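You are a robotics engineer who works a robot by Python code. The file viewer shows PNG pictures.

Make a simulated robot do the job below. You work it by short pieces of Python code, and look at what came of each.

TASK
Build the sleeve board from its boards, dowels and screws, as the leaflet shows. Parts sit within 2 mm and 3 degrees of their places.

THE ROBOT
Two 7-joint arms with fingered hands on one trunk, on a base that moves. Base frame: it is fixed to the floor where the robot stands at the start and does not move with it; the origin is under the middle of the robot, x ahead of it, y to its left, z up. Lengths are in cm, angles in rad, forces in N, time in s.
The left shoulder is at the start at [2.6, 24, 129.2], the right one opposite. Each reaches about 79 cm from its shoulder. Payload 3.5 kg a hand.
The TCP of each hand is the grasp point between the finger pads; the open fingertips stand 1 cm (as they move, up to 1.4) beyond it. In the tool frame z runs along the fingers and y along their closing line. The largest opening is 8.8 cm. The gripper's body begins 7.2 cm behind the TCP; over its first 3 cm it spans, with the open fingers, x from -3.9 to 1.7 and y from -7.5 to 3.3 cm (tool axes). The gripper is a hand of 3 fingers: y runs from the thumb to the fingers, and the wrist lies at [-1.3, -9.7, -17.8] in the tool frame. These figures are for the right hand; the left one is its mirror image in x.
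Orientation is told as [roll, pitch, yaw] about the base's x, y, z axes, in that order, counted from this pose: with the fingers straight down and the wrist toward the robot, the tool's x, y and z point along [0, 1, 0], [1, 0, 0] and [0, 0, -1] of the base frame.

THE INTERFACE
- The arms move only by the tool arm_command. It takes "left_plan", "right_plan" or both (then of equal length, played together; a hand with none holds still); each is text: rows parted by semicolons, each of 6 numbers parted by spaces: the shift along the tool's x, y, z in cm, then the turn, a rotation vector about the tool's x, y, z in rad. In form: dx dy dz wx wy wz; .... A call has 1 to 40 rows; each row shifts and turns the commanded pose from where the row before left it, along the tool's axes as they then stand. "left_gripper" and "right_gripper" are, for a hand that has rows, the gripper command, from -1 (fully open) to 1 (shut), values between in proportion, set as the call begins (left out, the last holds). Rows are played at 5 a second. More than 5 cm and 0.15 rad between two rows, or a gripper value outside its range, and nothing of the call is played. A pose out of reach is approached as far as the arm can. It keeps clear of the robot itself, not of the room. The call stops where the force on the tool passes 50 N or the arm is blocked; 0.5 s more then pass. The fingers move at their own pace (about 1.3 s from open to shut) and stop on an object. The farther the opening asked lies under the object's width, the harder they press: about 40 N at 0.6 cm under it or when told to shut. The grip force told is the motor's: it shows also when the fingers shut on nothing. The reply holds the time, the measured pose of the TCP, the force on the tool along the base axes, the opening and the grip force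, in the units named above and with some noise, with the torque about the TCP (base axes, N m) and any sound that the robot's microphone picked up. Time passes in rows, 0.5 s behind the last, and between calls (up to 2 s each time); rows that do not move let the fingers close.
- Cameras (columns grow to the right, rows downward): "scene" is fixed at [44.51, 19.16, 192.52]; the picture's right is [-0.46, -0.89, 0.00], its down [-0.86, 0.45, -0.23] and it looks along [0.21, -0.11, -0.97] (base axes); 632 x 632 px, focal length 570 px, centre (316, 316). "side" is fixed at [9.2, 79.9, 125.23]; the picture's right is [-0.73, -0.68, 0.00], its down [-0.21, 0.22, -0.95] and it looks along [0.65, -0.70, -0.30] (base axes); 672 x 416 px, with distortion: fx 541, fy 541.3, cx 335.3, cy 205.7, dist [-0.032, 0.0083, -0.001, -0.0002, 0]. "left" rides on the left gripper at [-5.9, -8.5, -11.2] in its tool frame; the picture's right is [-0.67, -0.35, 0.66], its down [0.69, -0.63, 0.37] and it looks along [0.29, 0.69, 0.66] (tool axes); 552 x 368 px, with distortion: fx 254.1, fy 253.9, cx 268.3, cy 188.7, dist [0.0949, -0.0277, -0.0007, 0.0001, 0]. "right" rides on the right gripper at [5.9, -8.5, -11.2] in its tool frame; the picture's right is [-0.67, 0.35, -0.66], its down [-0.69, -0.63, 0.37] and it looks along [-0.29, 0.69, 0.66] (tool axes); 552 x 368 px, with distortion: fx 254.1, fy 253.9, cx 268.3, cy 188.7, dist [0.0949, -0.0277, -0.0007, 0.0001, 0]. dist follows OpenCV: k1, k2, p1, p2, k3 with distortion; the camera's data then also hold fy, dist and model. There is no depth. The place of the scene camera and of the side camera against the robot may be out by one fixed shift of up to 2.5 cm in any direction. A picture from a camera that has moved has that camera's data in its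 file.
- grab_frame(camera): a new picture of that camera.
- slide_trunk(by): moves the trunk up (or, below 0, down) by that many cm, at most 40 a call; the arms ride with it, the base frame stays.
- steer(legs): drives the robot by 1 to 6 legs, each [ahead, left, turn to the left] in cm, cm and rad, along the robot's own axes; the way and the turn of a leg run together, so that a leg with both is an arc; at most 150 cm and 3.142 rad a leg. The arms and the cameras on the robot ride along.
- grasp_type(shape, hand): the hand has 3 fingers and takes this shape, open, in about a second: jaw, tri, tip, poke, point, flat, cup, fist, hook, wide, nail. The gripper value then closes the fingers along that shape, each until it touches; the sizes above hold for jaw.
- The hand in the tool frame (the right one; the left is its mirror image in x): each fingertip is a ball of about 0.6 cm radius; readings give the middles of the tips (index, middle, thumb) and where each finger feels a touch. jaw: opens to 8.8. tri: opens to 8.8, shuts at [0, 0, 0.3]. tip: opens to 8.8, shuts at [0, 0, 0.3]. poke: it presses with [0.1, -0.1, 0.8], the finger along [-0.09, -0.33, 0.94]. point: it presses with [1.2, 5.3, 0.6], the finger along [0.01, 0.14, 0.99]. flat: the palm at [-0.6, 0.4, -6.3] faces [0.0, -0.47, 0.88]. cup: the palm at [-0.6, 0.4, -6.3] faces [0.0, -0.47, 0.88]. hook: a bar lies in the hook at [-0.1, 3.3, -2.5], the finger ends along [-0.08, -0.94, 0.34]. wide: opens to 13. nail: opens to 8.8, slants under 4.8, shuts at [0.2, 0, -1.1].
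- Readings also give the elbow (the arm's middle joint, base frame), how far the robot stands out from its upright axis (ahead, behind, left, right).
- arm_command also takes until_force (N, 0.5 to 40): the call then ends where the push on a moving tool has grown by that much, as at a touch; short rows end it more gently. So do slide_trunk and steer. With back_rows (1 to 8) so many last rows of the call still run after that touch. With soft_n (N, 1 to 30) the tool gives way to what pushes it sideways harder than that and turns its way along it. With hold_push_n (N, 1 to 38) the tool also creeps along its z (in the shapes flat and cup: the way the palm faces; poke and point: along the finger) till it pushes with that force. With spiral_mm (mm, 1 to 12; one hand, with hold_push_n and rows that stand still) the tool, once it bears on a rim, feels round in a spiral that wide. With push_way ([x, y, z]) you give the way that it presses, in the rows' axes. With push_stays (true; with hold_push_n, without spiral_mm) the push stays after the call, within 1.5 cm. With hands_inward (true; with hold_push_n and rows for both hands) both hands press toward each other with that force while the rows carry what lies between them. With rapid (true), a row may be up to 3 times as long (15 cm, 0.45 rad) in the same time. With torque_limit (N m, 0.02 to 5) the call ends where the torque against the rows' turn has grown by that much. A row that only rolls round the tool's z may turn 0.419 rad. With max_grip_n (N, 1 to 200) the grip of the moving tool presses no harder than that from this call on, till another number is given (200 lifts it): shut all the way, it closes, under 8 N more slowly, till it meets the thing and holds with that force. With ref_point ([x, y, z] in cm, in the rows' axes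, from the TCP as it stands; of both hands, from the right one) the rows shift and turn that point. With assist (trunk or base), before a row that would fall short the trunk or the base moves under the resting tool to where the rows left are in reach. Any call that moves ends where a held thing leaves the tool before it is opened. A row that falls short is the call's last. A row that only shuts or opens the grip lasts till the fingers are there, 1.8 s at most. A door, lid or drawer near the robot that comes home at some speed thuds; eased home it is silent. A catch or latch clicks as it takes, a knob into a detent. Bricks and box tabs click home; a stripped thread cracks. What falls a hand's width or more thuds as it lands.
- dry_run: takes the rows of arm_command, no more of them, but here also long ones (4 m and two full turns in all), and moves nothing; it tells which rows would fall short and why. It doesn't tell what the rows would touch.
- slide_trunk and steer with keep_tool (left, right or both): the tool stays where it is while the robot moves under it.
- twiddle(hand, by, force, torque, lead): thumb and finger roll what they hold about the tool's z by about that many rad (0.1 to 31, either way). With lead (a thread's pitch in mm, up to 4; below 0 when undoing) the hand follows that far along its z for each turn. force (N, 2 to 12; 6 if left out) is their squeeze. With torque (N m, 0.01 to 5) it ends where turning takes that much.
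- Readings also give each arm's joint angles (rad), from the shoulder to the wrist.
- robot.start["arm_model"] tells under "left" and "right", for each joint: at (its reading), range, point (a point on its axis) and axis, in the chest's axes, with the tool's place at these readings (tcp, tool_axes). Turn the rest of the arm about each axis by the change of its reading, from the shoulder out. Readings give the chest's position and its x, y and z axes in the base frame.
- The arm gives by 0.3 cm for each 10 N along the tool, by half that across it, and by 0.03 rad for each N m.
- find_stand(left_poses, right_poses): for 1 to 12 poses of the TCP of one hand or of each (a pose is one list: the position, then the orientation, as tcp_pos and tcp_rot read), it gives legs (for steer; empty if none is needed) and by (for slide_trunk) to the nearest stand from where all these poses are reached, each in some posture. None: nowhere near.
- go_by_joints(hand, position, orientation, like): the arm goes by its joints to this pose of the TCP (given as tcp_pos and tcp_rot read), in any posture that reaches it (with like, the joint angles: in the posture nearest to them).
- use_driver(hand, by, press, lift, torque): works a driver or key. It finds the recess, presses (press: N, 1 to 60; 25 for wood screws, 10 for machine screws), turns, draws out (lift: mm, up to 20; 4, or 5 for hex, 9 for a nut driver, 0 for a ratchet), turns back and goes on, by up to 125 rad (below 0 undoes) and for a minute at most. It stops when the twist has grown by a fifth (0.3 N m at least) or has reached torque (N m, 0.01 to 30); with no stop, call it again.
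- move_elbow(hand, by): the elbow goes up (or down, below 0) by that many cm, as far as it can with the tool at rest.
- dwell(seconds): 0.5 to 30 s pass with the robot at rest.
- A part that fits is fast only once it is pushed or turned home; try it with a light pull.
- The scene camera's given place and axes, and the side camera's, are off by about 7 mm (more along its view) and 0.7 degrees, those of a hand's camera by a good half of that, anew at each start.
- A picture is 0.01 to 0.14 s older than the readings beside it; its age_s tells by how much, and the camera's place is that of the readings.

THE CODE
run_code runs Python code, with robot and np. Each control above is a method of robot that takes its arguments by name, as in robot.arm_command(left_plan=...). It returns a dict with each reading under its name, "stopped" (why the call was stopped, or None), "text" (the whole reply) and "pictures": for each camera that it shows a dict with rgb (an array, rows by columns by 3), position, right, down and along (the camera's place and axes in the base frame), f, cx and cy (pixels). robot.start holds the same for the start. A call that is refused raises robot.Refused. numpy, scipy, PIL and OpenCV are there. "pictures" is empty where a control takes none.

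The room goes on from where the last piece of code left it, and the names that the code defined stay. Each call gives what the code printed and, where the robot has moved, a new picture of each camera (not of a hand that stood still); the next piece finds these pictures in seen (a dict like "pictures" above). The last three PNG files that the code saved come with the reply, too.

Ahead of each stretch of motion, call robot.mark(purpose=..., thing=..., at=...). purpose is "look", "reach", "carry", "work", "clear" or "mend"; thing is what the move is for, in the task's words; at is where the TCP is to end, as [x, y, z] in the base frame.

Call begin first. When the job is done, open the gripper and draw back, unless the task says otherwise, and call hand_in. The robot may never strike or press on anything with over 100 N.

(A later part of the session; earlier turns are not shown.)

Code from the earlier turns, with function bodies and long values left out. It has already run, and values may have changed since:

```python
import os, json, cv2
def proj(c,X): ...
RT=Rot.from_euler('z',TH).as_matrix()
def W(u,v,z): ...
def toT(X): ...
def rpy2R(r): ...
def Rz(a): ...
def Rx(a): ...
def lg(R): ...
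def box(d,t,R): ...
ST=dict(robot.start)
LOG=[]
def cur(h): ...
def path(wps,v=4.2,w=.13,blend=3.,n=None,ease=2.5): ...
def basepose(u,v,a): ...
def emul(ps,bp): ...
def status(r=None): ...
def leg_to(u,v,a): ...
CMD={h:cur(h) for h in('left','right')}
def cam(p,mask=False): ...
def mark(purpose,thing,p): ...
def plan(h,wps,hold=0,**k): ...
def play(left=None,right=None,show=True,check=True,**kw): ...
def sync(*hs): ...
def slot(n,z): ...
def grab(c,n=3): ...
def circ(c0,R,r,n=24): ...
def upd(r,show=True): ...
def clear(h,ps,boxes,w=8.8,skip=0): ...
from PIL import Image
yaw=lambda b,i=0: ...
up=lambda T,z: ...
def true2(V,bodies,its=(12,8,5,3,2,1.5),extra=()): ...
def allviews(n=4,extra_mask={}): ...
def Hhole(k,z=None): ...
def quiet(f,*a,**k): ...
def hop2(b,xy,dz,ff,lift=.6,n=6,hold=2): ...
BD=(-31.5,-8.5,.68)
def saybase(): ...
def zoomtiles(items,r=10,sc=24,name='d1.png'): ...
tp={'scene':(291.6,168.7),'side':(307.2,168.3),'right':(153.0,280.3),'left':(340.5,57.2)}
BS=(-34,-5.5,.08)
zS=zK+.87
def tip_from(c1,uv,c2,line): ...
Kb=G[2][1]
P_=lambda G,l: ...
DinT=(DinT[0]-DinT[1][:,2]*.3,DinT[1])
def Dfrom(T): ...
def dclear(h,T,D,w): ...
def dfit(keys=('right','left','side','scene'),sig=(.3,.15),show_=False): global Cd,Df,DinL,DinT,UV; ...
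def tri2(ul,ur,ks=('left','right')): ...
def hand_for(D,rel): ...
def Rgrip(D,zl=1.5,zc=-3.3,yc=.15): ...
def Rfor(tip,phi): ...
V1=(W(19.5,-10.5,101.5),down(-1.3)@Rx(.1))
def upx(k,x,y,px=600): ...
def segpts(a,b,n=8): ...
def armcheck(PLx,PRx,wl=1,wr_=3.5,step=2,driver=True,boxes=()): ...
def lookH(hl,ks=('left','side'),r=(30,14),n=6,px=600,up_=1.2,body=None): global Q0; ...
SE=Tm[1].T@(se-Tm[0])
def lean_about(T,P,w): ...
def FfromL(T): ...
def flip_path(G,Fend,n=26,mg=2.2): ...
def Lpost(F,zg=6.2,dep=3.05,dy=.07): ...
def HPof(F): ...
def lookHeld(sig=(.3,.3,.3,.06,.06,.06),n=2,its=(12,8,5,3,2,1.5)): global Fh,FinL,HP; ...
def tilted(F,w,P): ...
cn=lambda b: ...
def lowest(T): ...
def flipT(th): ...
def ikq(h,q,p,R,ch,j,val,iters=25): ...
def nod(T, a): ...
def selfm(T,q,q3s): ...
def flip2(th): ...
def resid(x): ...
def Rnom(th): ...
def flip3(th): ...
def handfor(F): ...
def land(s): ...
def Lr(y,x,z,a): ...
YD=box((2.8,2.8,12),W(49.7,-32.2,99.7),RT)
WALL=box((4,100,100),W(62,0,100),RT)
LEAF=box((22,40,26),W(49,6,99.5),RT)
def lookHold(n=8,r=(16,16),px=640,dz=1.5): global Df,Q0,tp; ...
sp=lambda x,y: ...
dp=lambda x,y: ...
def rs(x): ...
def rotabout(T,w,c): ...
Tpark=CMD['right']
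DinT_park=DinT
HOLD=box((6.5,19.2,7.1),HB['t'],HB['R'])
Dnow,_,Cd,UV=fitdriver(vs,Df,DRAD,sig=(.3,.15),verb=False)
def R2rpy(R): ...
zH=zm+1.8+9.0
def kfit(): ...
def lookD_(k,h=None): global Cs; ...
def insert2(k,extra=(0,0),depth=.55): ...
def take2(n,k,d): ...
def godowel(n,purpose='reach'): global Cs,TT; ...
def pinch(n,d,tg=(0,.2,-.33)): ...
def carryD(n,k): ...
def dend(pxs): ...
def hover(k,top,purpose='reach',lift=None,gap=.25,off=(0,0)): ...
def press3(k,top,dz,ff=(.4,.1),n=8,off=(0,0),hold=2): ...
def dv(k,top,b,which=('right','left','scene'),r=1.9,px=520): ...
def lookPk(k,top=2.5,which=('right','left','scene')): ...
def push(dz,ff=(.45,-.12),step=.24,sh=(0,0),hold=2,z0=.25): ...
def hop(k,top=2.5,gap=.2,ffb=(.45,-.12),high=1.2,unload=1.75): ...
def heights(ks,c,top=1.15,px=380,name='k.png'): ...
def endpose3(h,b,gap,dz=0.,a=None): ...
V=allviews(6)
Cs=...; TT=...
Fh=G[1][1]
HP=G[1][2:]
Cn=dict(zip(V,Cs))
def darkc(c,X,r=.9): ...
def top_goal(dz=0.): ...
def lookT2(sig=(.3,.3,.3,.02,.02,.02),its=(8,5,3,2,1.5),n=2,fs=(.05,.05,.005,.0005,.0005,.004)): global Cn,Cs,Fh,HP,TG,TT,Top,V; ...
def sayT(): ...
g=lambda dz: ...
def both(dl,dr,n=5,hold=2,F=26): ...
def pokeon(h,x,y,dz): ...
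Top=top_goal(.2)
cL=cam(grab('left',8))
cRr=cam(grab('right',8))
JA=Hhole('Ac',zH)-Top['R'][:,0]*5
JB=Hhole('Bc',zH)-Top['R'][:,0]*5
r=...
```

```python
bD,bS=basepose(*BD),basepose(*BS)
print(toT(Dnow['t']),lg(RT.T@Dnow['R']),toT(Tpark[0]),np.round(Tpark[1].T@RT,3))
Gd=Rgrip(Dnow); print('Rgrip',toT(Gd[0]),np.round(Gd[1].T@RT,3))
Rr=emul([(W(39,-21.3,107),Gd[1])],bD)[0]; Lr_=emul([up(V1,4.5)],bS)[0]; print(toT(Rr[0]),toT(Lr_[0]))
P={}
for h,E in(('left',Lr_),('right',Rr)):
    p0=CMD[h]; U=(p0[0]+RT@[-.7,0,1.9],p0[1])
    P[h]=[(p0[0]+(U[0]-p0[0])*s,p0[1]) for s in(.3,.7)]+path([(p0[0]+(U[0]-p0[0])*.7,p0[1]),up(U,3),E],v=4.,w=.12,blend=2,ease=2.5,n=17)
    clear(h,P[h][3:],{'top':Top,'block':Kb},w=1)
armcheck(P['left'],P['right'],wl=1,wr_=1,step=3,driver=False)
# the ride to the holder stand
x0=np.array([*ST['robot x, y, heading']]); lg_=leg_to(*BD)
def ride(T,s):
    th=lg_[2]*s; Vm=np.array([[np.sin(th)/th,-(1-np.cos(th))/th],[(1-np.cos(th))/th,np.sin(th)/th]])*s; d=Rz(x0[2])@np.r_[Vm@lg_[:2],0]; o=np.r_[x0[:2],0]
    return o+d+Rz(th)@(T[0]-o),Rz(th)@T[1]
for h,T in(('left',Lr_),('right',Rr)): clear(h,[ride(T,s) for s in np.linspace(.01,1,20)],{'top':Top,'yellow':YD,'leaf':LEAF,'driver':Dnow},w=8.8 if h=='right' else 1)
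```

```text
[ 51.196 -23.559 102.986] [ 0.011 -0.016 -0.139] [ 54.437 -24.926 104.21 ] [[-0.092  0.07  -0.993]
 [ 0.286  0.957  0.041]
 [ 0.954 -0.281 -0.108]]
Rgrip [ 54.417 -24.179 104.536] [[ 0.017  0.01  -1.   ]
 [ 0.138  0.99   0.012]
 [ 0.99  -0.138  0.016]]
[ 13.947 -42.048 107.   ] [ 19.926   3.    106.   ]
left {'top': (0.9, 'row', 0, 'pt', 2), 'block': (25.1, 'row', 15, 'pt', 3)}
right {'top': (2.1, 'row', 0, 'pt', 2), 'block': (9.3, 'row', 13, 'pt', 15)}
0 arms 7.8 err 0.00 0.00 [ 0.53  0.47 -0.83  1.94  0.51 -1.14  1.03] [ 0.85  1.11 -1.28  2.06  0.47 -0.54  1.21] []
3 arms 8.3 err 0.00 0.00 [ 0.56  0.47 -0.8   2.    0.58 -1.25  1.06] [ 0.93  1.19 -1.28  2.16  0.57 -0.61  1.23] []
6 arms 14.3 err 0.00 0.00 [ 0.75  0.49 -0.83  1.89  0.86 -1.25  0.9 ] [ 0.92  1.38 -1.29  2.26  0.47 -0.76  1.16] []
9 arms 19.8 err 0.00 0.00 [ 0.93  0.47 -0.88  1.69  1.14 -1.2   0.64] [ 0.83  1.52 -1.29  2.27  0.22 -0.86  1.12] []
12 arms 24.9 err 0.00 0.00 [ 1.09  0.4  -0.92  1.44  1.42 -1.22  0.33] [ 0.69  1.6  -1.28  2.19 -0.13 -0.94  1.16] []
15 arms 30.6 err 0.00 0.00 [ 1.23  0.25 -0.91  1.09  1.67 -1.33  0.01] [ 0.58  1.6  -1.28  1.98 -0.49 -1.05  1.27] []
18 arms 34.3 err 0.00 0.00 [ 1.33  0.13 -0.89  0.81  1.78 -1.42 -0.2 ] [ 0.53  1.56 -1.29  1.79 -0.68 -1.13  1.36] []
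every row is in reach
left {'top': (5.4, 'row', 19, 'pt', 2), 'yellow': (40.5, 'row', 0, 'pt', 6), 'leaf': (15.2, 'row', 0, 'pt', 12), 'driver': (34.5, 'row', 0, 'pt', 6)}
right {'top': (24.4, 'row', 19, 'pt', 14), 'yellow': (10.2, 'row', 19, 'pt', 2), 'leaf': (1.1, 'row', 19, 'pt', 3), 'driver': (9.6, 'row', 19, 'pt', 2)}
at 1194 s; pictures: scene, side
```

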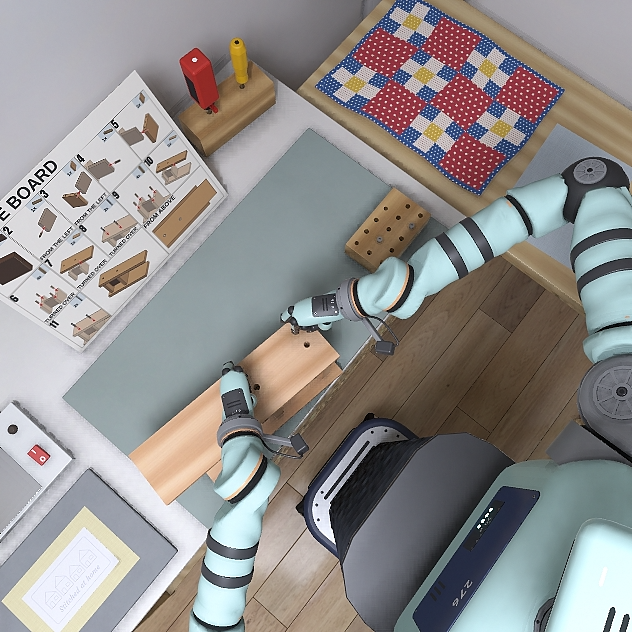

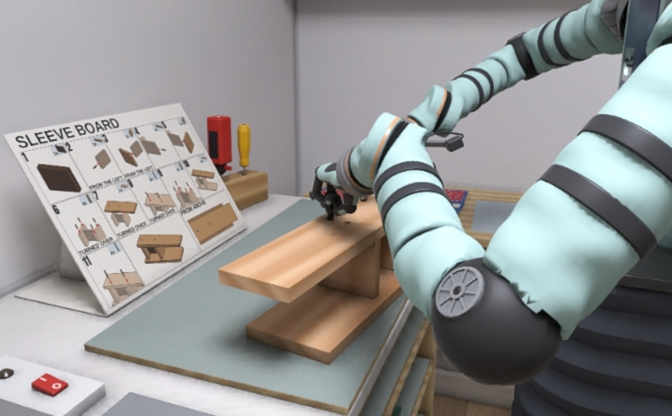

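```python
mark('reach','electric driver',Gd[0])
r=play(**P,show=False); print(r.get('stopped'))
if not r.get('stopped'):
    r=robot.grasp_type(shape='jaw',hand='right'); upd(r,False)
    r=robot.steer(legs=[leg_to(*BD)]); upd(r,False); sync(); status(r); saybase(); print(ST['right_joint angles'])
```

```text
None
L [ 15.367  17.155 106.06 ] dcmd [0. 0. 0.] [0. 0. 0.] F [0.7 0.2 0.1] M [ 0.01 -0.02  0.02] w 0.0 0.0
R [ 39.322 -21.119 106.74 ] dcmd [0. 0. 0.] [0. 0. 0.] F [0.  0.9 0.7] M [0.02 0.05 0.  ] w 8.05 0.0
  > stops so far: 1, the hardest at 77 N
base [-31.563  -8.248] 0.672 [-36.7, 8.8]
[0.515, 1.583, -1.276, 1.808, -0.7, -1.122, 1.391]
at 1202 s; pictures: scene, right, left, side
```

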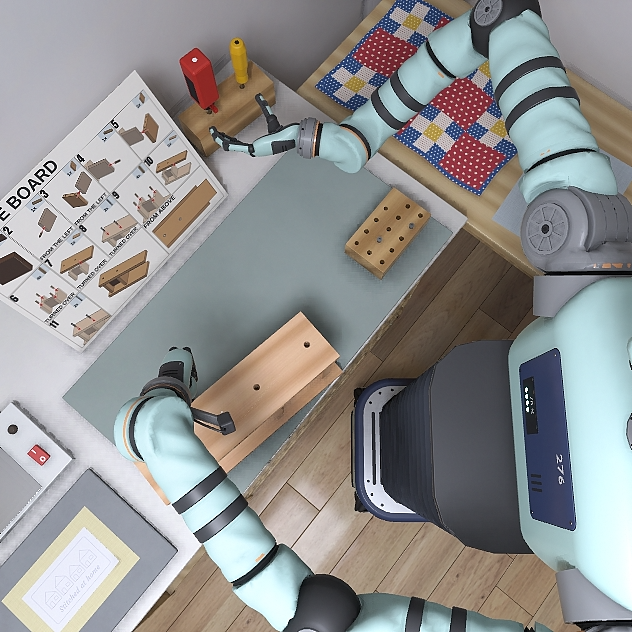

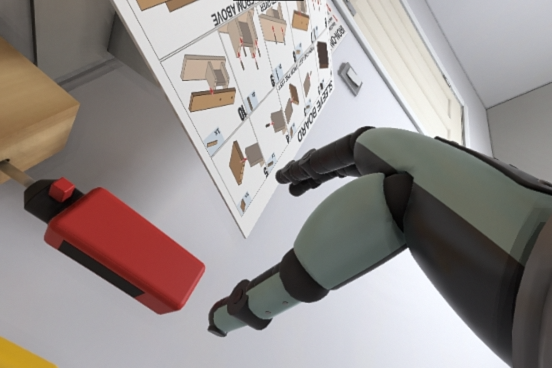

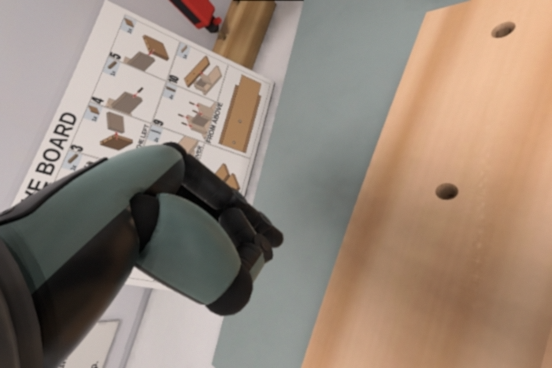

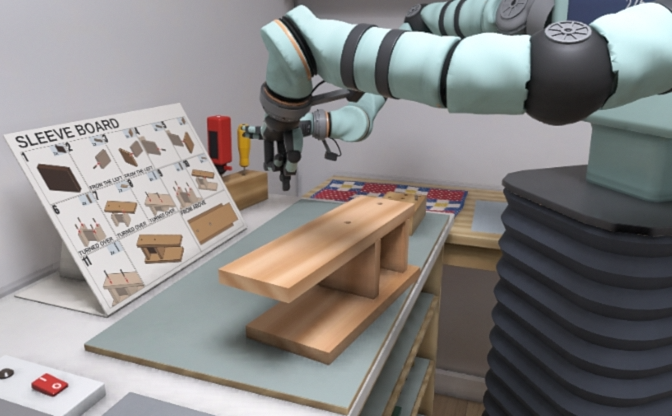

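```python
Df=Dnow; dfit(keys=('right','side','scene'),sig=(.3,.05),show_=True); Dh=dict(Df)
Tm=cur('right'); print('driver in tool',DinT[0]); Dtool=box(Df['d'],Tm[0]+Tm[1]@DinT[0],Tm[1]@DinT[1]); print('as the arm reads it',toT(Dtool['t']))
Gd=hand_for(Dtool,(DinT_park[0]+[-.05,0,.15],DinT_park[1])); print(toT(Gd[0]),np.round(Gd[1].T@RT,2),toT(Tpark[0]))
back=lambda T,d:(T[0]-T[1][:,2]*d,T[1])
PR=plan('right',[back(Gd,7.),back(Gd,2.)],v=1.8,blend=1.5,ease=2.5,hold=1)
clear('right',PR+[Gd],{'yellow':YD,'wall':WALL,'driver':Dtool,'holder':HOLD},w=8.2); print([round(dclear('right',T,Dtool,8.2),1) for T in PR+[Gd]])
```

```text
right tips on driver [[-11.88, 5.4, 3.34], [-11.89, 5.49, 4.77], [-11.7, -4.44, 3.69]] in tool [[0.5, 4.86, 0.33], [-0.93, 4.97, 0.29], [0.02, -4.97, 0.12]]
   driver [ 51.166 -23.551 103.139] yaw -0.166 axis [-0.024  0.001  1.   ]
driver in tool [ 3.46  -1.041 12.073]
as the arm reads it [ 51.171 -23.639 103.267]
[ 54.455 -24.61  104.308] [[-0.09  0.07 -0.99]
 [ 0.28  0.96  0.04]
 [ 0.96 -0.27 -0.1 ]] [ 54.437 -24.926 104.21 ]
right {'yellow': (1.5, 'row', 10, 'pt', 2), 'wall': (3.3, 'row', 12, 'pt', 1), 'driver': (-0.2, 'row', 12, 'pt', 10), 'holder': (6.8, 'row', 12, 'pt', 15)}
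[np.float64(8.8), np.float64(8.0), np.float64(6.7), np.float64(5.3), np.float64(3.9), np.float64(2.7), np.float64(2.0), np.float64(1.9), np.float64(1.4), np.float64(1.2), np.float64(1.1), np.float64(1.1), np.float64(-0.2)]
at 1204 s; pictures: e1.png
```

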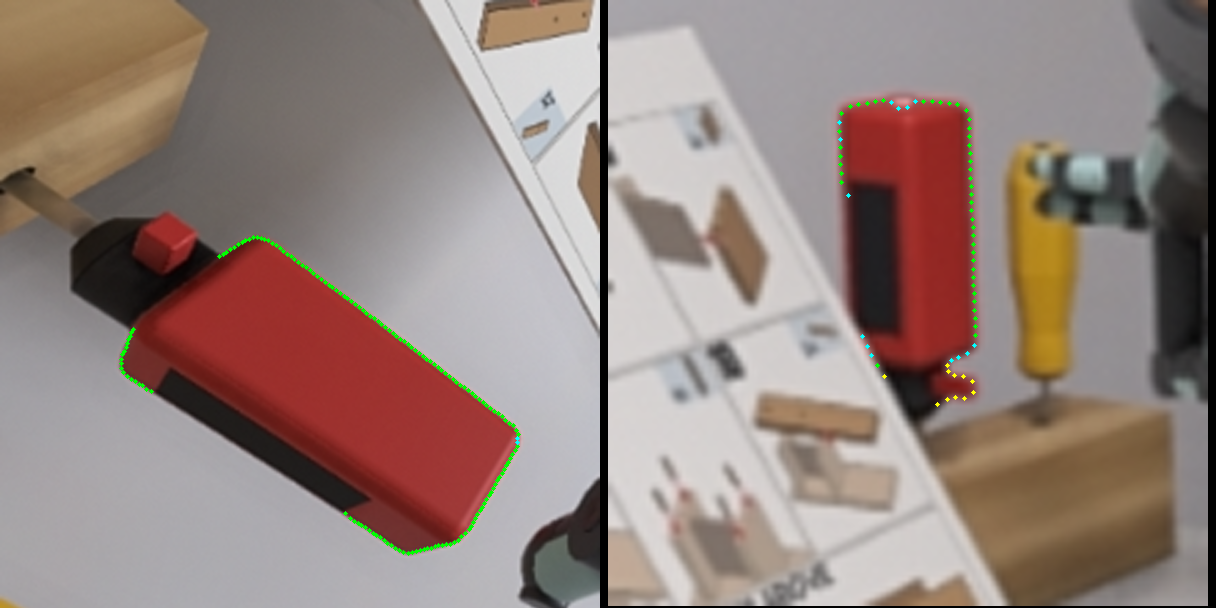

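```python
r=play(right=PR,right_gripper=1-2*7.6/8.8)
Df=Dh; dfit(keys=('right','side','scene'),sig=(.1,.02)); print('driver in tool',DinT[0],'want',DinT_park[0],'turn',lg(DinT[1]@DinT_park[1].T))
```

```text
L [ 15.44  17.07 106.21] dcmd [ 0.072 -0.085  0.15 ] [ 0.003  0.004 -0.001] F [0.7 0.4 0.3] M [-0.03  0.02 -0.01] w 0.0 0.0
R [ 52.511 -24.064 104.45 ] dcmd [-0.031  0.001 -0.066] [ 0.003 -0.001 -0.001] F [-0.8 -0.   1.4] M [0.04 0.05 0.  ] w 7.94 0.0
  > right joints allow a turn about the tool's z of: [1.396, -1.222]
  > stops so far: 1, the hardest at 77 N
   right tips on driver [[2.38, 3.99, 0.84], [2.43, 4.2, 2.31], [1.15, -4.49, 1.0]] in tool [[0.52, 4.14, 0.48], [-0.93, 4.42, 0.32], [0.02, -4.41, 0.24]]
   driver [ 51.151 -23.599 103.143] yaw -0.159 axis [-0.017  0.003  1.   ]
driver in tool [ 1.402 -0.144 -1.299] want [ 1.442 -0.025 -3.447] turn [-0.006  0.008 -0.007]
at 1209 s; pictures: scene, right, side
```

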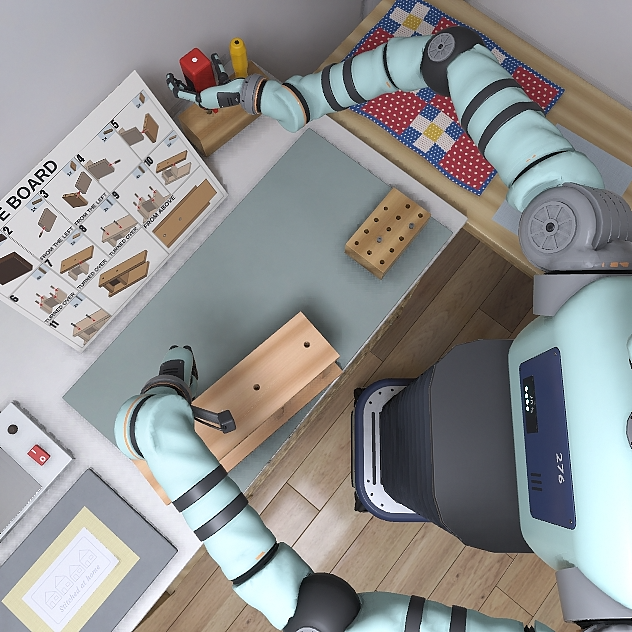

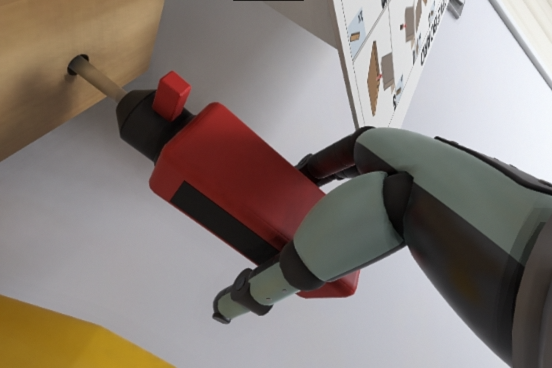

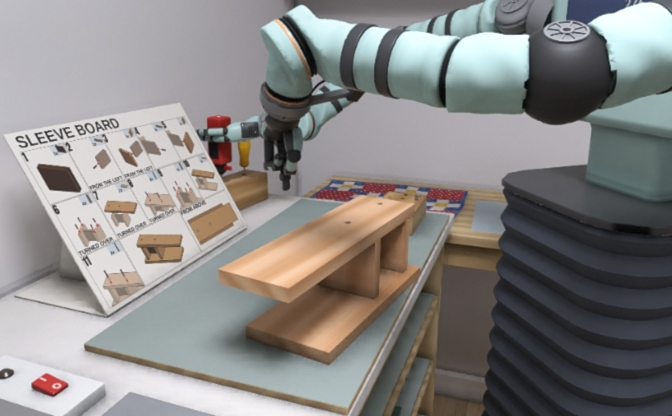

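```python
p0=CMD['right']; G2=(p0[0]+p0[1]@(DinT[0]-DinT_park[0]-[0,0,.05]),p0[1])
r=play(right=path([p0,G2],n=4,ease=1.5),show=False); print(r.get('stopped'),ST['right_contact_force'])
r=play(right=[G2]*7,right_gripper=1,max_grip_n=200,check=False); print(ST['right_fingertips'])
dfit(keys=('right','side','scene'),sig=(.2,.05)); print(DinT[0],lg(DinT[1]@DinT_park[1].T))
```

```text
None [0.3, -0.1, 0.2]
L [ 15.461  16.941 106.03 ] dcmd [ 0.094 -0.214 -0.03 ] [ 0.002  0.006 -0.003] F [ 0.1 -0.   0.3] M [ 0.01  0.01 -0.01] w 0.0 0.1
R [ 54.546 -24.875 104.14 ] dcmd [ 0.026 -0.121 -0.192] [-0.002 -0.001  0.   ] F [ 0.2 -1.3 -2.5] M [-0.13 -0.1   0.  ] w 2.36 40.0
  > right_touch: [[0.38, 2.58, -2.29], -, [0.03, -1.52, -1.78]]
  > right joints allow a turn about the tool's z of: [1.222, -1.047]
  > stops so far: 1, the hardest at 77 N
[[0.22, 1.51, -0.05], [-0.84, 0.78, -0.22], [0.03, -0.96, -0.08]]
   right tips on driver [[3.8, 0.67, 0.73], [3.64, -0.11, 1.76], [3.42, -1.78, 0.78]] in tool [[0.22, 1.51, -0.05], [-0.84, 0.78, -0.22], [0.03, -0.96, -0.08]]
   driver [ 51.128 -23.477 103.165] yaw -0.133 axis [-0.017  0.026  1.   ]
[ 1.334  0.239 -3.593] [-0.03   0.005 -0.028]
at 1213 s; pictures: scene, right, side
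```

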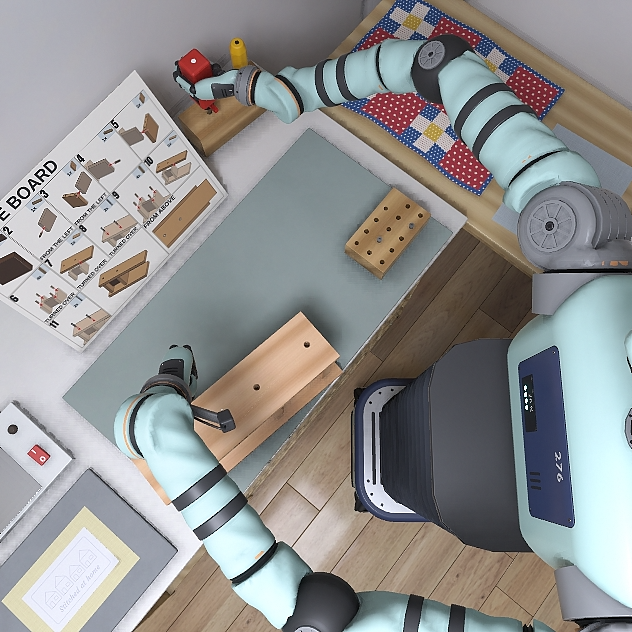

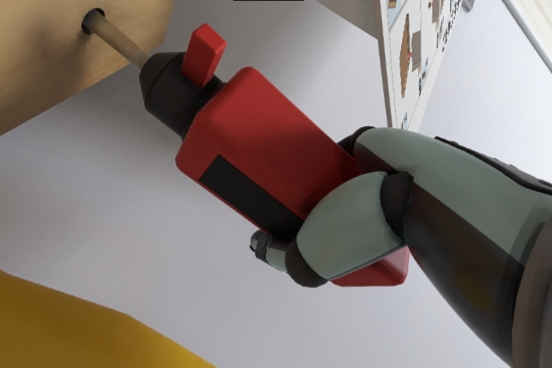

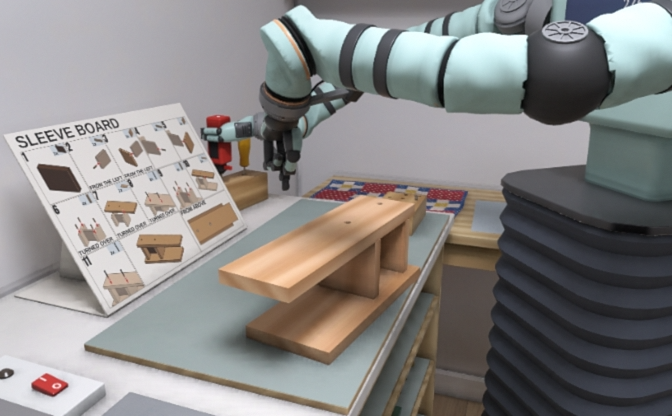

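```python
p0=CMD['right']; P0=(p0[0]+RT@[0,-.12,0],p0[1])
Rout=(W(38,-24,117),Rz(.1)@p0[1])
PR=[up(P0,z) for z in(.3,1.,2.,3.3,4.8,6.4)]+path([up(P0,6.4),up(P0,10.5),Rout],v=2.4,blend=2,ease=2.)[0:]
mark('carry','electric driver',Rout[0])
r=play(right=PR); print(ST['right_fingertips'])
Df=Dfrom(cur('right')); dfit(keys=('right','side','scene','left'),sig=(.3,.08)); print(DinT[0],lg(DinT[1]@DinT_park[1].T))
```

```text
L [ 15.49   16.983 106.06 ] dcmd [ 0.123 -0.172  0.   ] [ 0.001  0.006 -0.001] F [-0.3  0.3 -0.6] M [ 0.    0.   -0.03] w 0.0 0.0
R [ 37.951 -24.165 117.01 ] dcmd [-0.049 -0.165  0.01 ] [ 0.005 -0.003 -0.006] F [-0.1  0.  -3.4] M [-0.05 -0.1  -0.05] w 2.36 39.6
  > right_touch: [[0.68, 2.59, -2.22], [-0.76, 2.51, -2.13], [0.03, -1.5, -1.74]]
  > right joints allow a turn about the tool's z of: [6.109, -0.349]
  > stops so far: 1, the hardest at 77 N
[[0.52, 1.42, 0.02], [-0.82, 0.61, -0.46], [0.12, -0.78, -0.04]]
Traceback (most recent call last):
  File "code564", line 6, in <module>
    Df=Dfrom(cur('right')); dfit(keys=('right','side','scene','left'),sig=(.3,.08)); print(DinT[0],lg(DinT[1]@DinT_park[1].T))
                            ~~~~^^^^^^^^^^^^^^^^^^^^^^^^^^^^^^^^^^^^^^^^^^^^^^^^^^^
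  File "code400", line 4, in dfit
    Df,_,Cd,UV=fitdriver(vs,Df,DRAD,sig=sig,verb=False)
               ~~~~~~~~~^^^^^^^^^^^^^^^^^^^^^^^^^^^^^^^
  File "code278", line 3, in fitdriver
    UV=[redpts(c,b['t']) for c in views]; nv=len(views)
        ~~~~~~^^^^^^^^^^
  File "code277", line 5, in redpts
    n,lab,st,_=cv2.connectedComponentsWithStats(m); k=1+np.argmax(st[1:,4]); m=(lab==k).astype(np.uint8)
                                                        ~~~~~~~~~^^^^^^^^^^
ValueError: attempt to get argmax of an empty sequence
at 1217 s; pictures: scene, right, side
```

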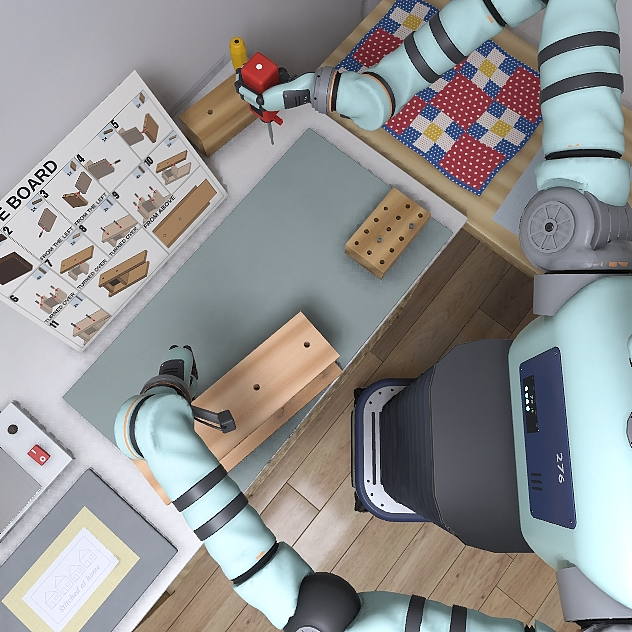

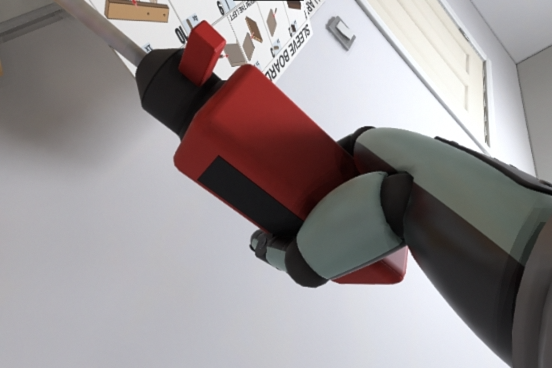

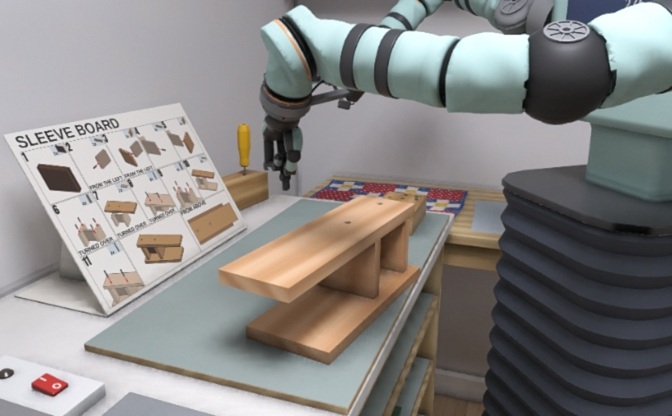

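```python
print(toT(slot('s1',zS)),toT(slot('s3',zS)))
mark('carry','electric driver, to the screw',Rfor(slot('s1',zS+1.2),35)[0])
r=robot.steer(legs=[leg_to(*BS)],keep_tool='right'); upd(r,False); sync(); status(r); saybase(); print(ST['right_joint angles'],ST['left_joint angles'])
Df=Dfrom(cur('right')); dfit(keys=('right','scene'),sig=(.3,.08)); print(DinT[0],lg(DinT[1]@DinT_park[1].T))
```

```text
[  9.08  -23.477  92.583] [  6.095 -29.484  92.583]
L [ 19.35  -10.715 106.08 ] dcmd [0. 0. 0.] [0. 0. 0.] F [-0.5  0.3  0.3] M [-0.03 -0.03  0.03] w 0.0 0.1
R [ 37.765 -24.423 116.81 ] dcmd [0. 0. 0.] [0. 0. 0.] F [ 0.6 -0.7 -2.8] M [-0.03 -0.15 -0.01] w 2.36 40.0
  > right_touch: [[0.74, 2.65, -2.48], [-0.69, 2.48, -2.03], [0.12, -1.5, -1.68]]
  > stops so far: 1, the hardest at 77 N
base [-34.108  -5.721] 0.082 [-36.6, 8.9]
[1.171, 1.028, -1.29, 1.435, -0.572, -0.363, 0.822] [1.312, 0.188, -0.902, 0.965, 1.784, -1.428, -0.117]
   right tips on driver [[3.92, 0.54, 0.67], [3.06, -0.48, 2.1], [3.35, -1.89, 0.99]] in tool [[0.64, 1.5, 0.1], [-0.84, 0.5, -0.7], [0.08, -0.94, -0.1]]
   driver [ 34.192 -23.37  115.781] yaw -0.015 axis [0.035 0.048 0.998]
[ 1.482  0.252 -3.622] [-0.045  0.055 -0.071]
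at 1222 s; pictures: scene, left, side
```

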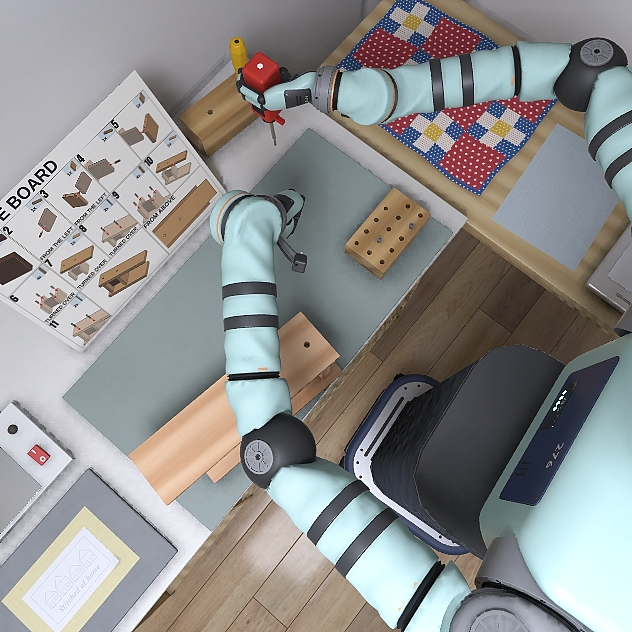

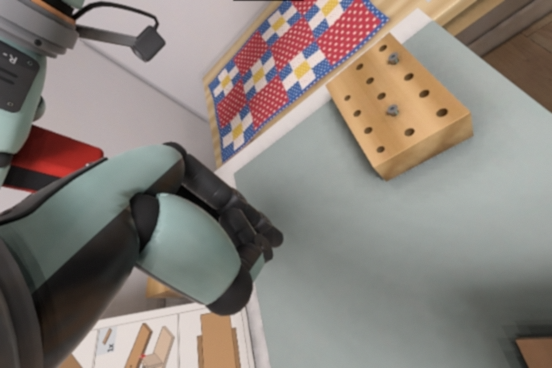

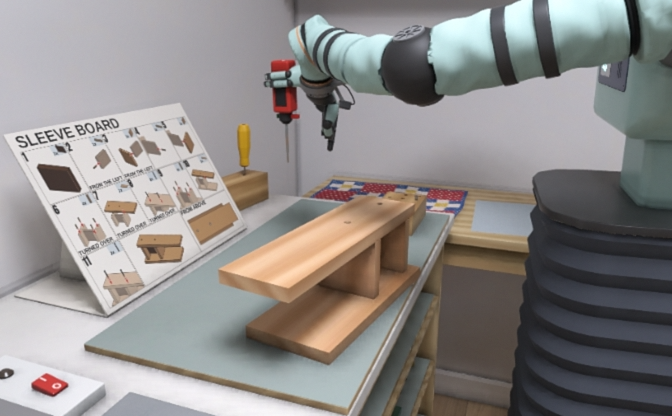

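```python
def lookAll(n=4,sig=(.1,.1,.01,.001,.001,.01),its=(4,3,2,1.5),ks=(.05,.05,.01,.001,.001,.004)):
    global V,Cs,TT,Cn,Fh,HP,Top,Kb
    V=allviews(n)
    G,Cs,TT=quiet(true2,V,[(Fh,[Fh,Top]+HP,sig),(Kb,[Kb],ks)],its=its); Fh=G[0][1]; Top=G[0][2]; HP=G[0][3:]; Kb=G[1][1]; Cn=dict(zip(V,Cs))
    print('foot',toT(Fh['t']),round(yaw(Fh),3),'K',toT(Kb['t']))
lookAll(6); dfit(keys=('right','scene','side'),sig=(.3,.08)); print(DinT[0],lg(DinT[1]@DinT_park[1].T))
axp=np.array([P_(Df,(0,0,z)) for z in np.arange(-16.55,-7,1.)]); Xc=P_(Df,(0,0,-12))
zoomtiles([(Cn['scene'],proj(Cn['scene'],Xc)[0],axp),(Cn['side'],proj(Cn['side'],Xc)[0],axp)],r=28,sc=13)
```

```text
foot [ 8.113 13.406 88.063] -0.176 K [  9.089 -26.491  89.443]
   right tips on driver [[3.95, 0.49, 0.66], [3.07, -0.51, 2.09], [3.34, -1.92, 0.99]] in tool [[0.64, 1.5, 0.1], [-0.84, 0.5, -0.7], [0.08, -0.94, -0.1]]
   driver [ 34.225 -23.369 115.753] yaw 0.003 axis [0.031 0.045 0.998]
[ 1.479  0.224 -3.632] [-0.063  0.053 -0.069]
(247, 101) (260, 113)
at 1222 s; pictures: d1.png
```

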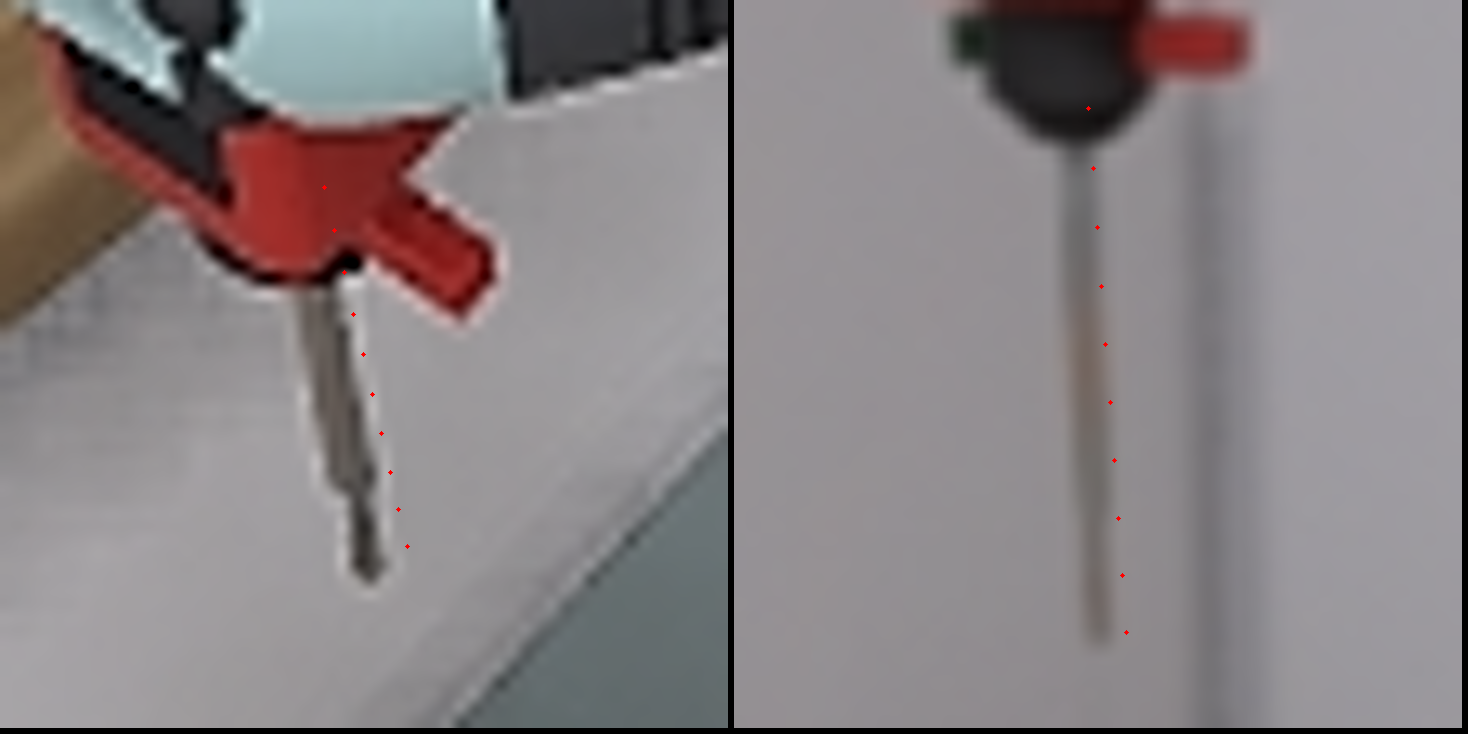

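```python
sp=lambda x,y:np.array([247+x/13,101+y/13]); dp=lambda x,y:np.array([260+(x-734)/13,113+y/13])
tipm,e=tri2(sp(371,581),dp(1099,646),('scene','side')); print('tip',toT(tipm),e)
upm=tip_from(Cn['scene'],sp(318,295),Cn['side'],[dp(1077,160),dp(1099,646)]); print('up',toT(upm),(upm-tipm)@RT/np.linalg.norm(upm-tipm))
Xt=P_(Df,(0,0,5.4)); zoomtiles([(Cn['scene'],proj(Cn['scene'],Xt)[0],Xt[None]),(Cn['side'],proj(Cn['side'],Xt)[0],Xt[None])],r=20,sc=15)
print('body centre',toT(Df['t']),(Df['t']-tipm)@RT/np.linalg.norm(Df['t']-tipm),(Xt-tipm)@RT/np.linalg.norm(Xt-tipm),np.linalg.norm(Df['t']-tipm))
```

```text
tip [ 33.855 -23.425  99.117] 0.09970421835894111
up [ 34.059 -23.411 106.051] [0.029 0.002 1.   ]
(240, 45) (262, 39) body centre [ 34.225 -23.369 115.753] [0.022 0.003 1.   ] [0.024 0.014 1.   ] 16.640324193163057
at 1222 s; pictures: d1.png
```

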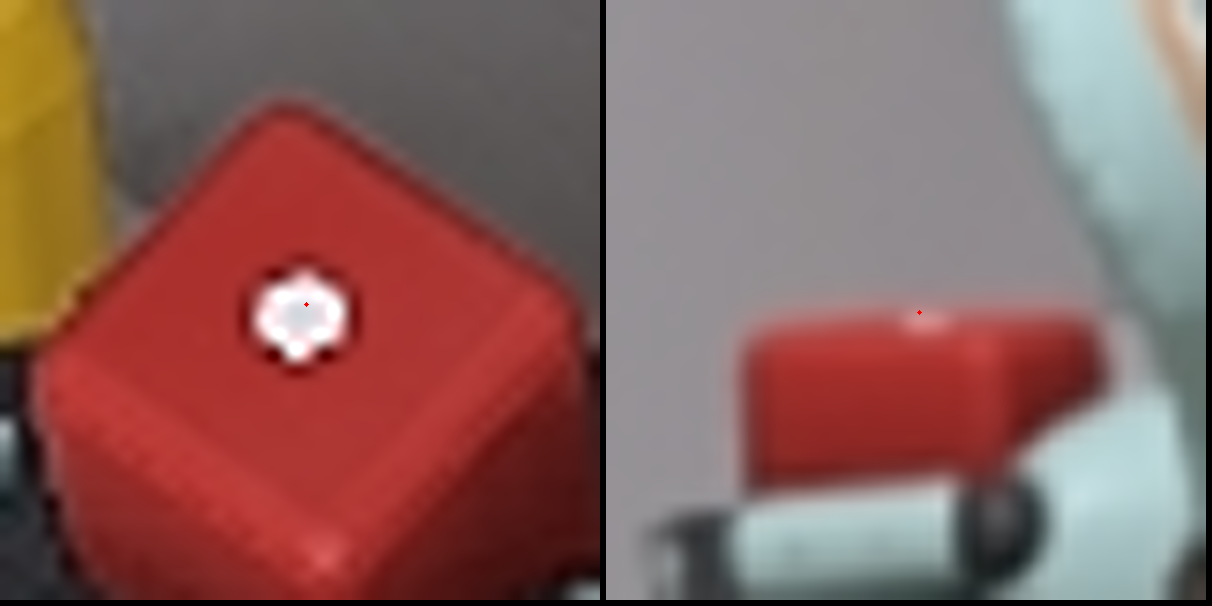

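```python
Tm=cur('right'); TIPt=Tm[1].T@(tipm-Tm[0]); AXt=Tm[1].T@(RT@np.array([.025,.010,1.])); AXt/=np.linalg.norm(AXt); print(TIPt,AXt)
def Rdrv(X,az,L=0.):
    zt=np.array([0,0,1.]); f=zt-AXt*(zt@AXt); f/=np.linalg.norm(f); A=np.c_[f,np.cross(AXt,f),AXt]
    R=RT@Rz(np.radians(az))@A.T; return X-R@(TIPt-AXt*L),R
Hs=slot('s1',zS); Tp=Rdrv(Hs+[0,0,1.],31); print(toT(Tp[0]))
PR=plan('right',[up(Tp,4.5),Tp],v=3.,w=.1,blend=2.5,ease=3,hold=2); PLv=plan('left',[V1],n=10,ease=3)
Df=Dfrom(Tm); armcheck(PLv,PR,step=4)
mark('reach','screw',Tp[0]); r=play(left=PLv,right=PR)
def lookTip(X,ks=('left','scene'),r=(18,12),n=8,px=600,L=0.,rad=.43,up_=.6):
    global Q0,tp
    lookAll(n); Tm=cur('right'); ax=Tm[1]@AXt; tp=Tm[0]+Tm[1]@TIPt-ax*L; ims=[]; Q0={}; X=X()
    for k,rr in zip(ks,r):
        c=Cn[k]; uv=proj(c,X+[0,0,up_])[0]; q=(int(uv[0]-rr),int(uv[1]-rr)); sc=px/(2*rr); Q0[k]=(np.array(q,float),sc)
        im=np.pad(c['rgb'],((99,99),(99,99),(0,0)),mode='edge')[q[1]+99:q[1]+99+2*rr,q[0]+99:q[0]+99+2*rr].astype(float); lo,hi=np.percentile(im,.5),np.percentile(im,99.7); im=np.clip((im-lo)/(hi-lo),0,1)*255
        o=cv2.resize(im.astype(np.uint8),(px,px),interpolation=cv2.INTER_CUBIC); f=lambda p:(int((p[0]-q[0])*sc),int((p[1]-q[1])*sc))
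        for p in proj(c,np.array([tp+ax*s for s in np.arange(0,5.1,.5)])): cv2.circle(o,f(p),2,(255,0,0),-1)
        for p in proj(c,circ(X,np.eye(3),rad,16)): cv2.circle(o,f(p),1,(0,0,255),-1)
        for p in proj(c,np.array([X+[0,0,s] for s in np.arange(0,3.1,.5)])): cv2.circle(o,f(p),2,(0,255,0),-1)
        ims.append(o)
    Image.fromarray(np.concatenate(ims,1)).save('d1.png'); print('X',toT(X),'model end',toT(tp)); return X
Hs=lookTip(lambda:slot('s1',zS))
```

```text
[18.008 -0.587 -2.172] [-0.995  0.062 -0.081]
[ 12.465 -22.09  111.358]
0 arms 10.3 err 0.00 0.00 [ 1.31  0.18 -0.9   0.94  1.78 -1.43 -0.13] [ 1.15  1.03 -1.27  1.44 -0.61 -0.35  0.83] []
4 arms 6.8 err 0.00 0.00 [ 1.28  0.16 -0.91  0.92  1.75 -1.39 -0.16] [ 0.72  1.15 -0.8   1.77 -1.13 -0.02  0.96] []
8 arms 8.8 err 0.00 0.00 [ 1.26  0.14 -0.92  0.88  1.71 -1.35 -0.2 ] [ 0.24  1.02 -0.25  1.99 -1.12  0.57  0.47] []
12 arms 9.3 err 0.00 0.00 [ 1.25  0.14 -0.92  0.88  1.71 -1.35 -0.2 ] [ 0.11  0.93 -0.22  1.98 -1.08  0.75  0.2 ] []
14 arms 9.3 err 0.00 0.00 [ 1.25  0.14 -0.92  0.88  1.71 -1.35 -0.2 ] [ 0.11  0.93 -0.22  1.98 -1.08  0.75  0.2 ] []
every row is in reach
L [ 19.467 -10.569 101.65 ] dcmd [-0.033 -0.069  0.15 ] [-0.007 -0.002  0.001] F [-0.5 -0.2 -1. ] M [-0.    0.02  0.01] w 0.0 0.1
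R [ 12.606 -22.105 111.36 ] dcmd [ 0.142 -0.014  0.002] [ 0.002 -0.     0.001] F [-0.1 -0.5 -2.7] M [ 0.08 -0.14  0.  ] w 2.35 39.8
  > right_touch: [[0.73, 2.66, -2.42], [-0.71, 2.51, -2.17], [0.1, -1.48, -1.71]]
  > left joints allow a turn about the tool's z of: [0.349, -2.094]
  > right joints allow a turn about the tool's z of: [2.443, -1.571]
  > stops so far: 1, the hardest at 77 N
foot [ 8.116 13.392 88.068] -0.176 K [  9.093 -26.51   89.443]
X [  9.087 -23.51   92.583] model end [  9.23  -23.473  93.582]
at 1226 s; pictures: scene, right, left, side, d1.png
```

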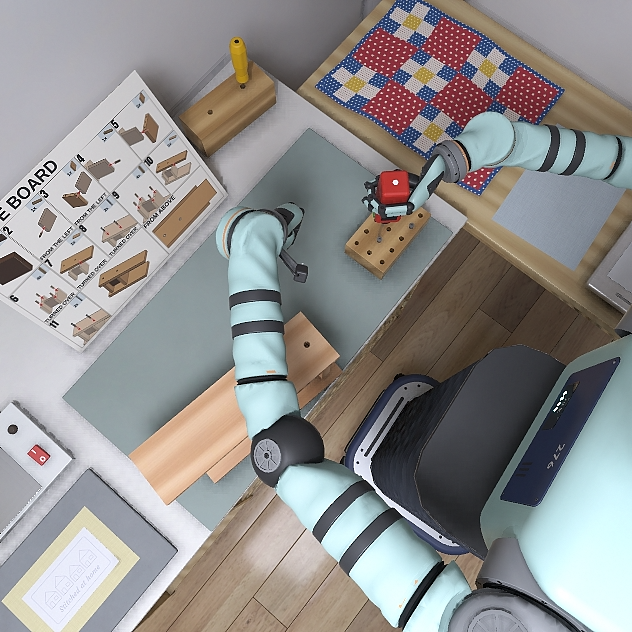

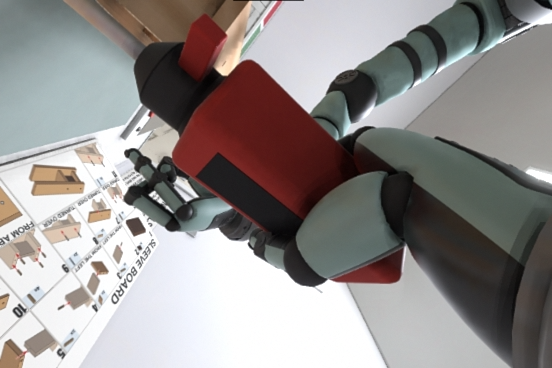

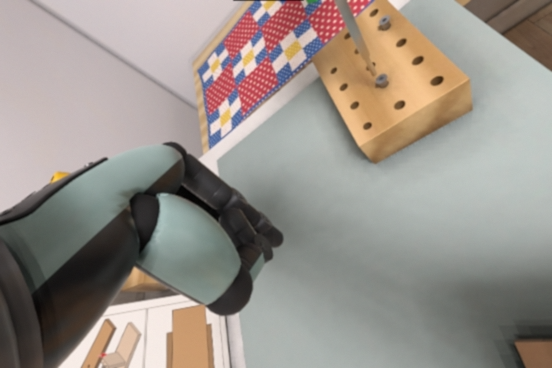

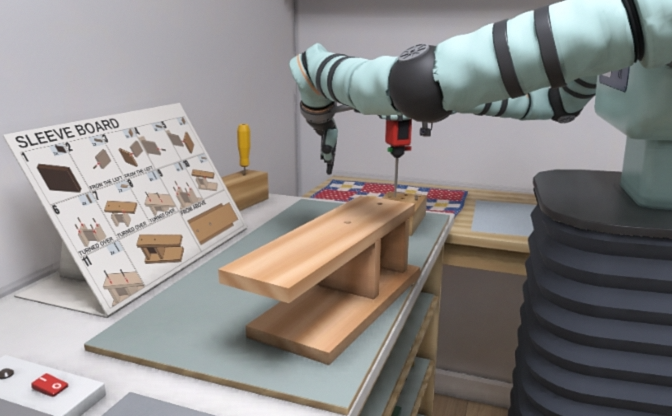

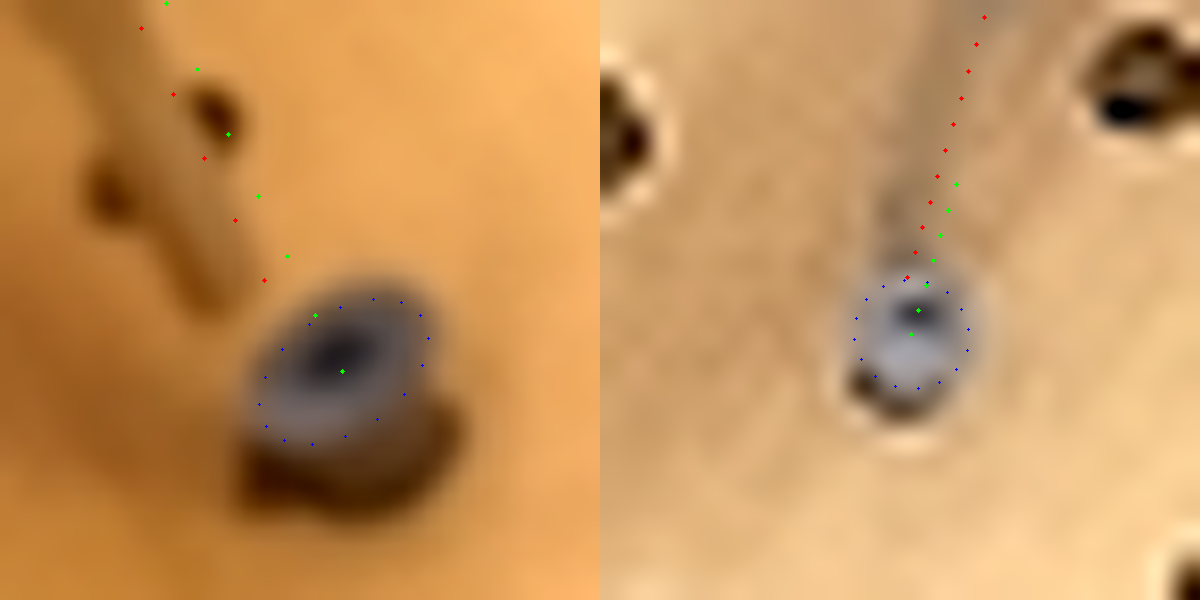

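```python
head,e=tri2(upx('left',341,360),upx('scene',914,326),('left','scene')); print('head',toT(head),e)
tipm=tip_from(Cn['left'],upx('left',222,306),Cn['scene'],[upx('scene',960,30),upx('scene',904,240)]); print('tip',toT(tipm),'model',toT(tp),'head-tip',(head-tipm)@RT)
axp=np.array([tipm+[0,0,z] for z in np.arange(0,9.,1.)]); zoomtiles([(Cn['side'],proj(Cn['side'],tipm+[0,0,4])[0],axp),(Cn['left'],proj(Cn['left'],tipm+[0,0,2.5])[0],axp)],r=36,sc=9)
```

```text
head [  9.085 -23.537  92.654] 0.037915551215362664
tip [  9.43  -23.688  93.392] model [  9.23  -23.473  93.582] head-tip [-0.345  0.151 -0.737]
(360, 143) (328, 20)
at 1226 s; pictures: d1.png
```

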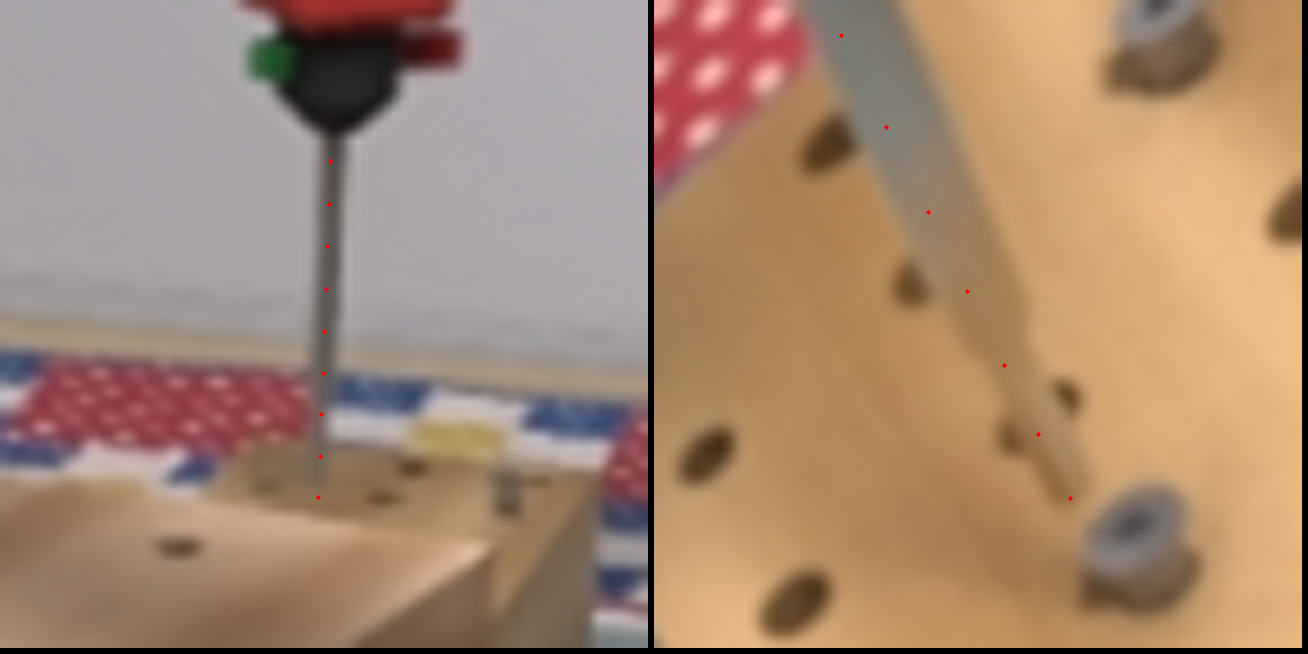

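```python
p0=CMD['right']; P=(p0[0]+RT@[-.35,.08,-.55],p0[1])
r=play(right=[((p0[0]+P[0])/2+RT@[-.08,0,.1],P[1]),P,P],check=False,show=False)
TIPt=TIPt+cur('right')[1].T@(RT@[.2,-.1,-.1])
Hs=lookTip(lambda:slot('s1',zS+.06),r=(14,12),up_=.4)
```

```text
foot [ 8.117 13.401 88.073] -0.175 K [  9.097 -26.532  89.441]
X [  9.089 -23.532  92.643] model end [  9.037 -23.457  93.062]
at 1227 s; pictures: scene, right, side, d1.png
```

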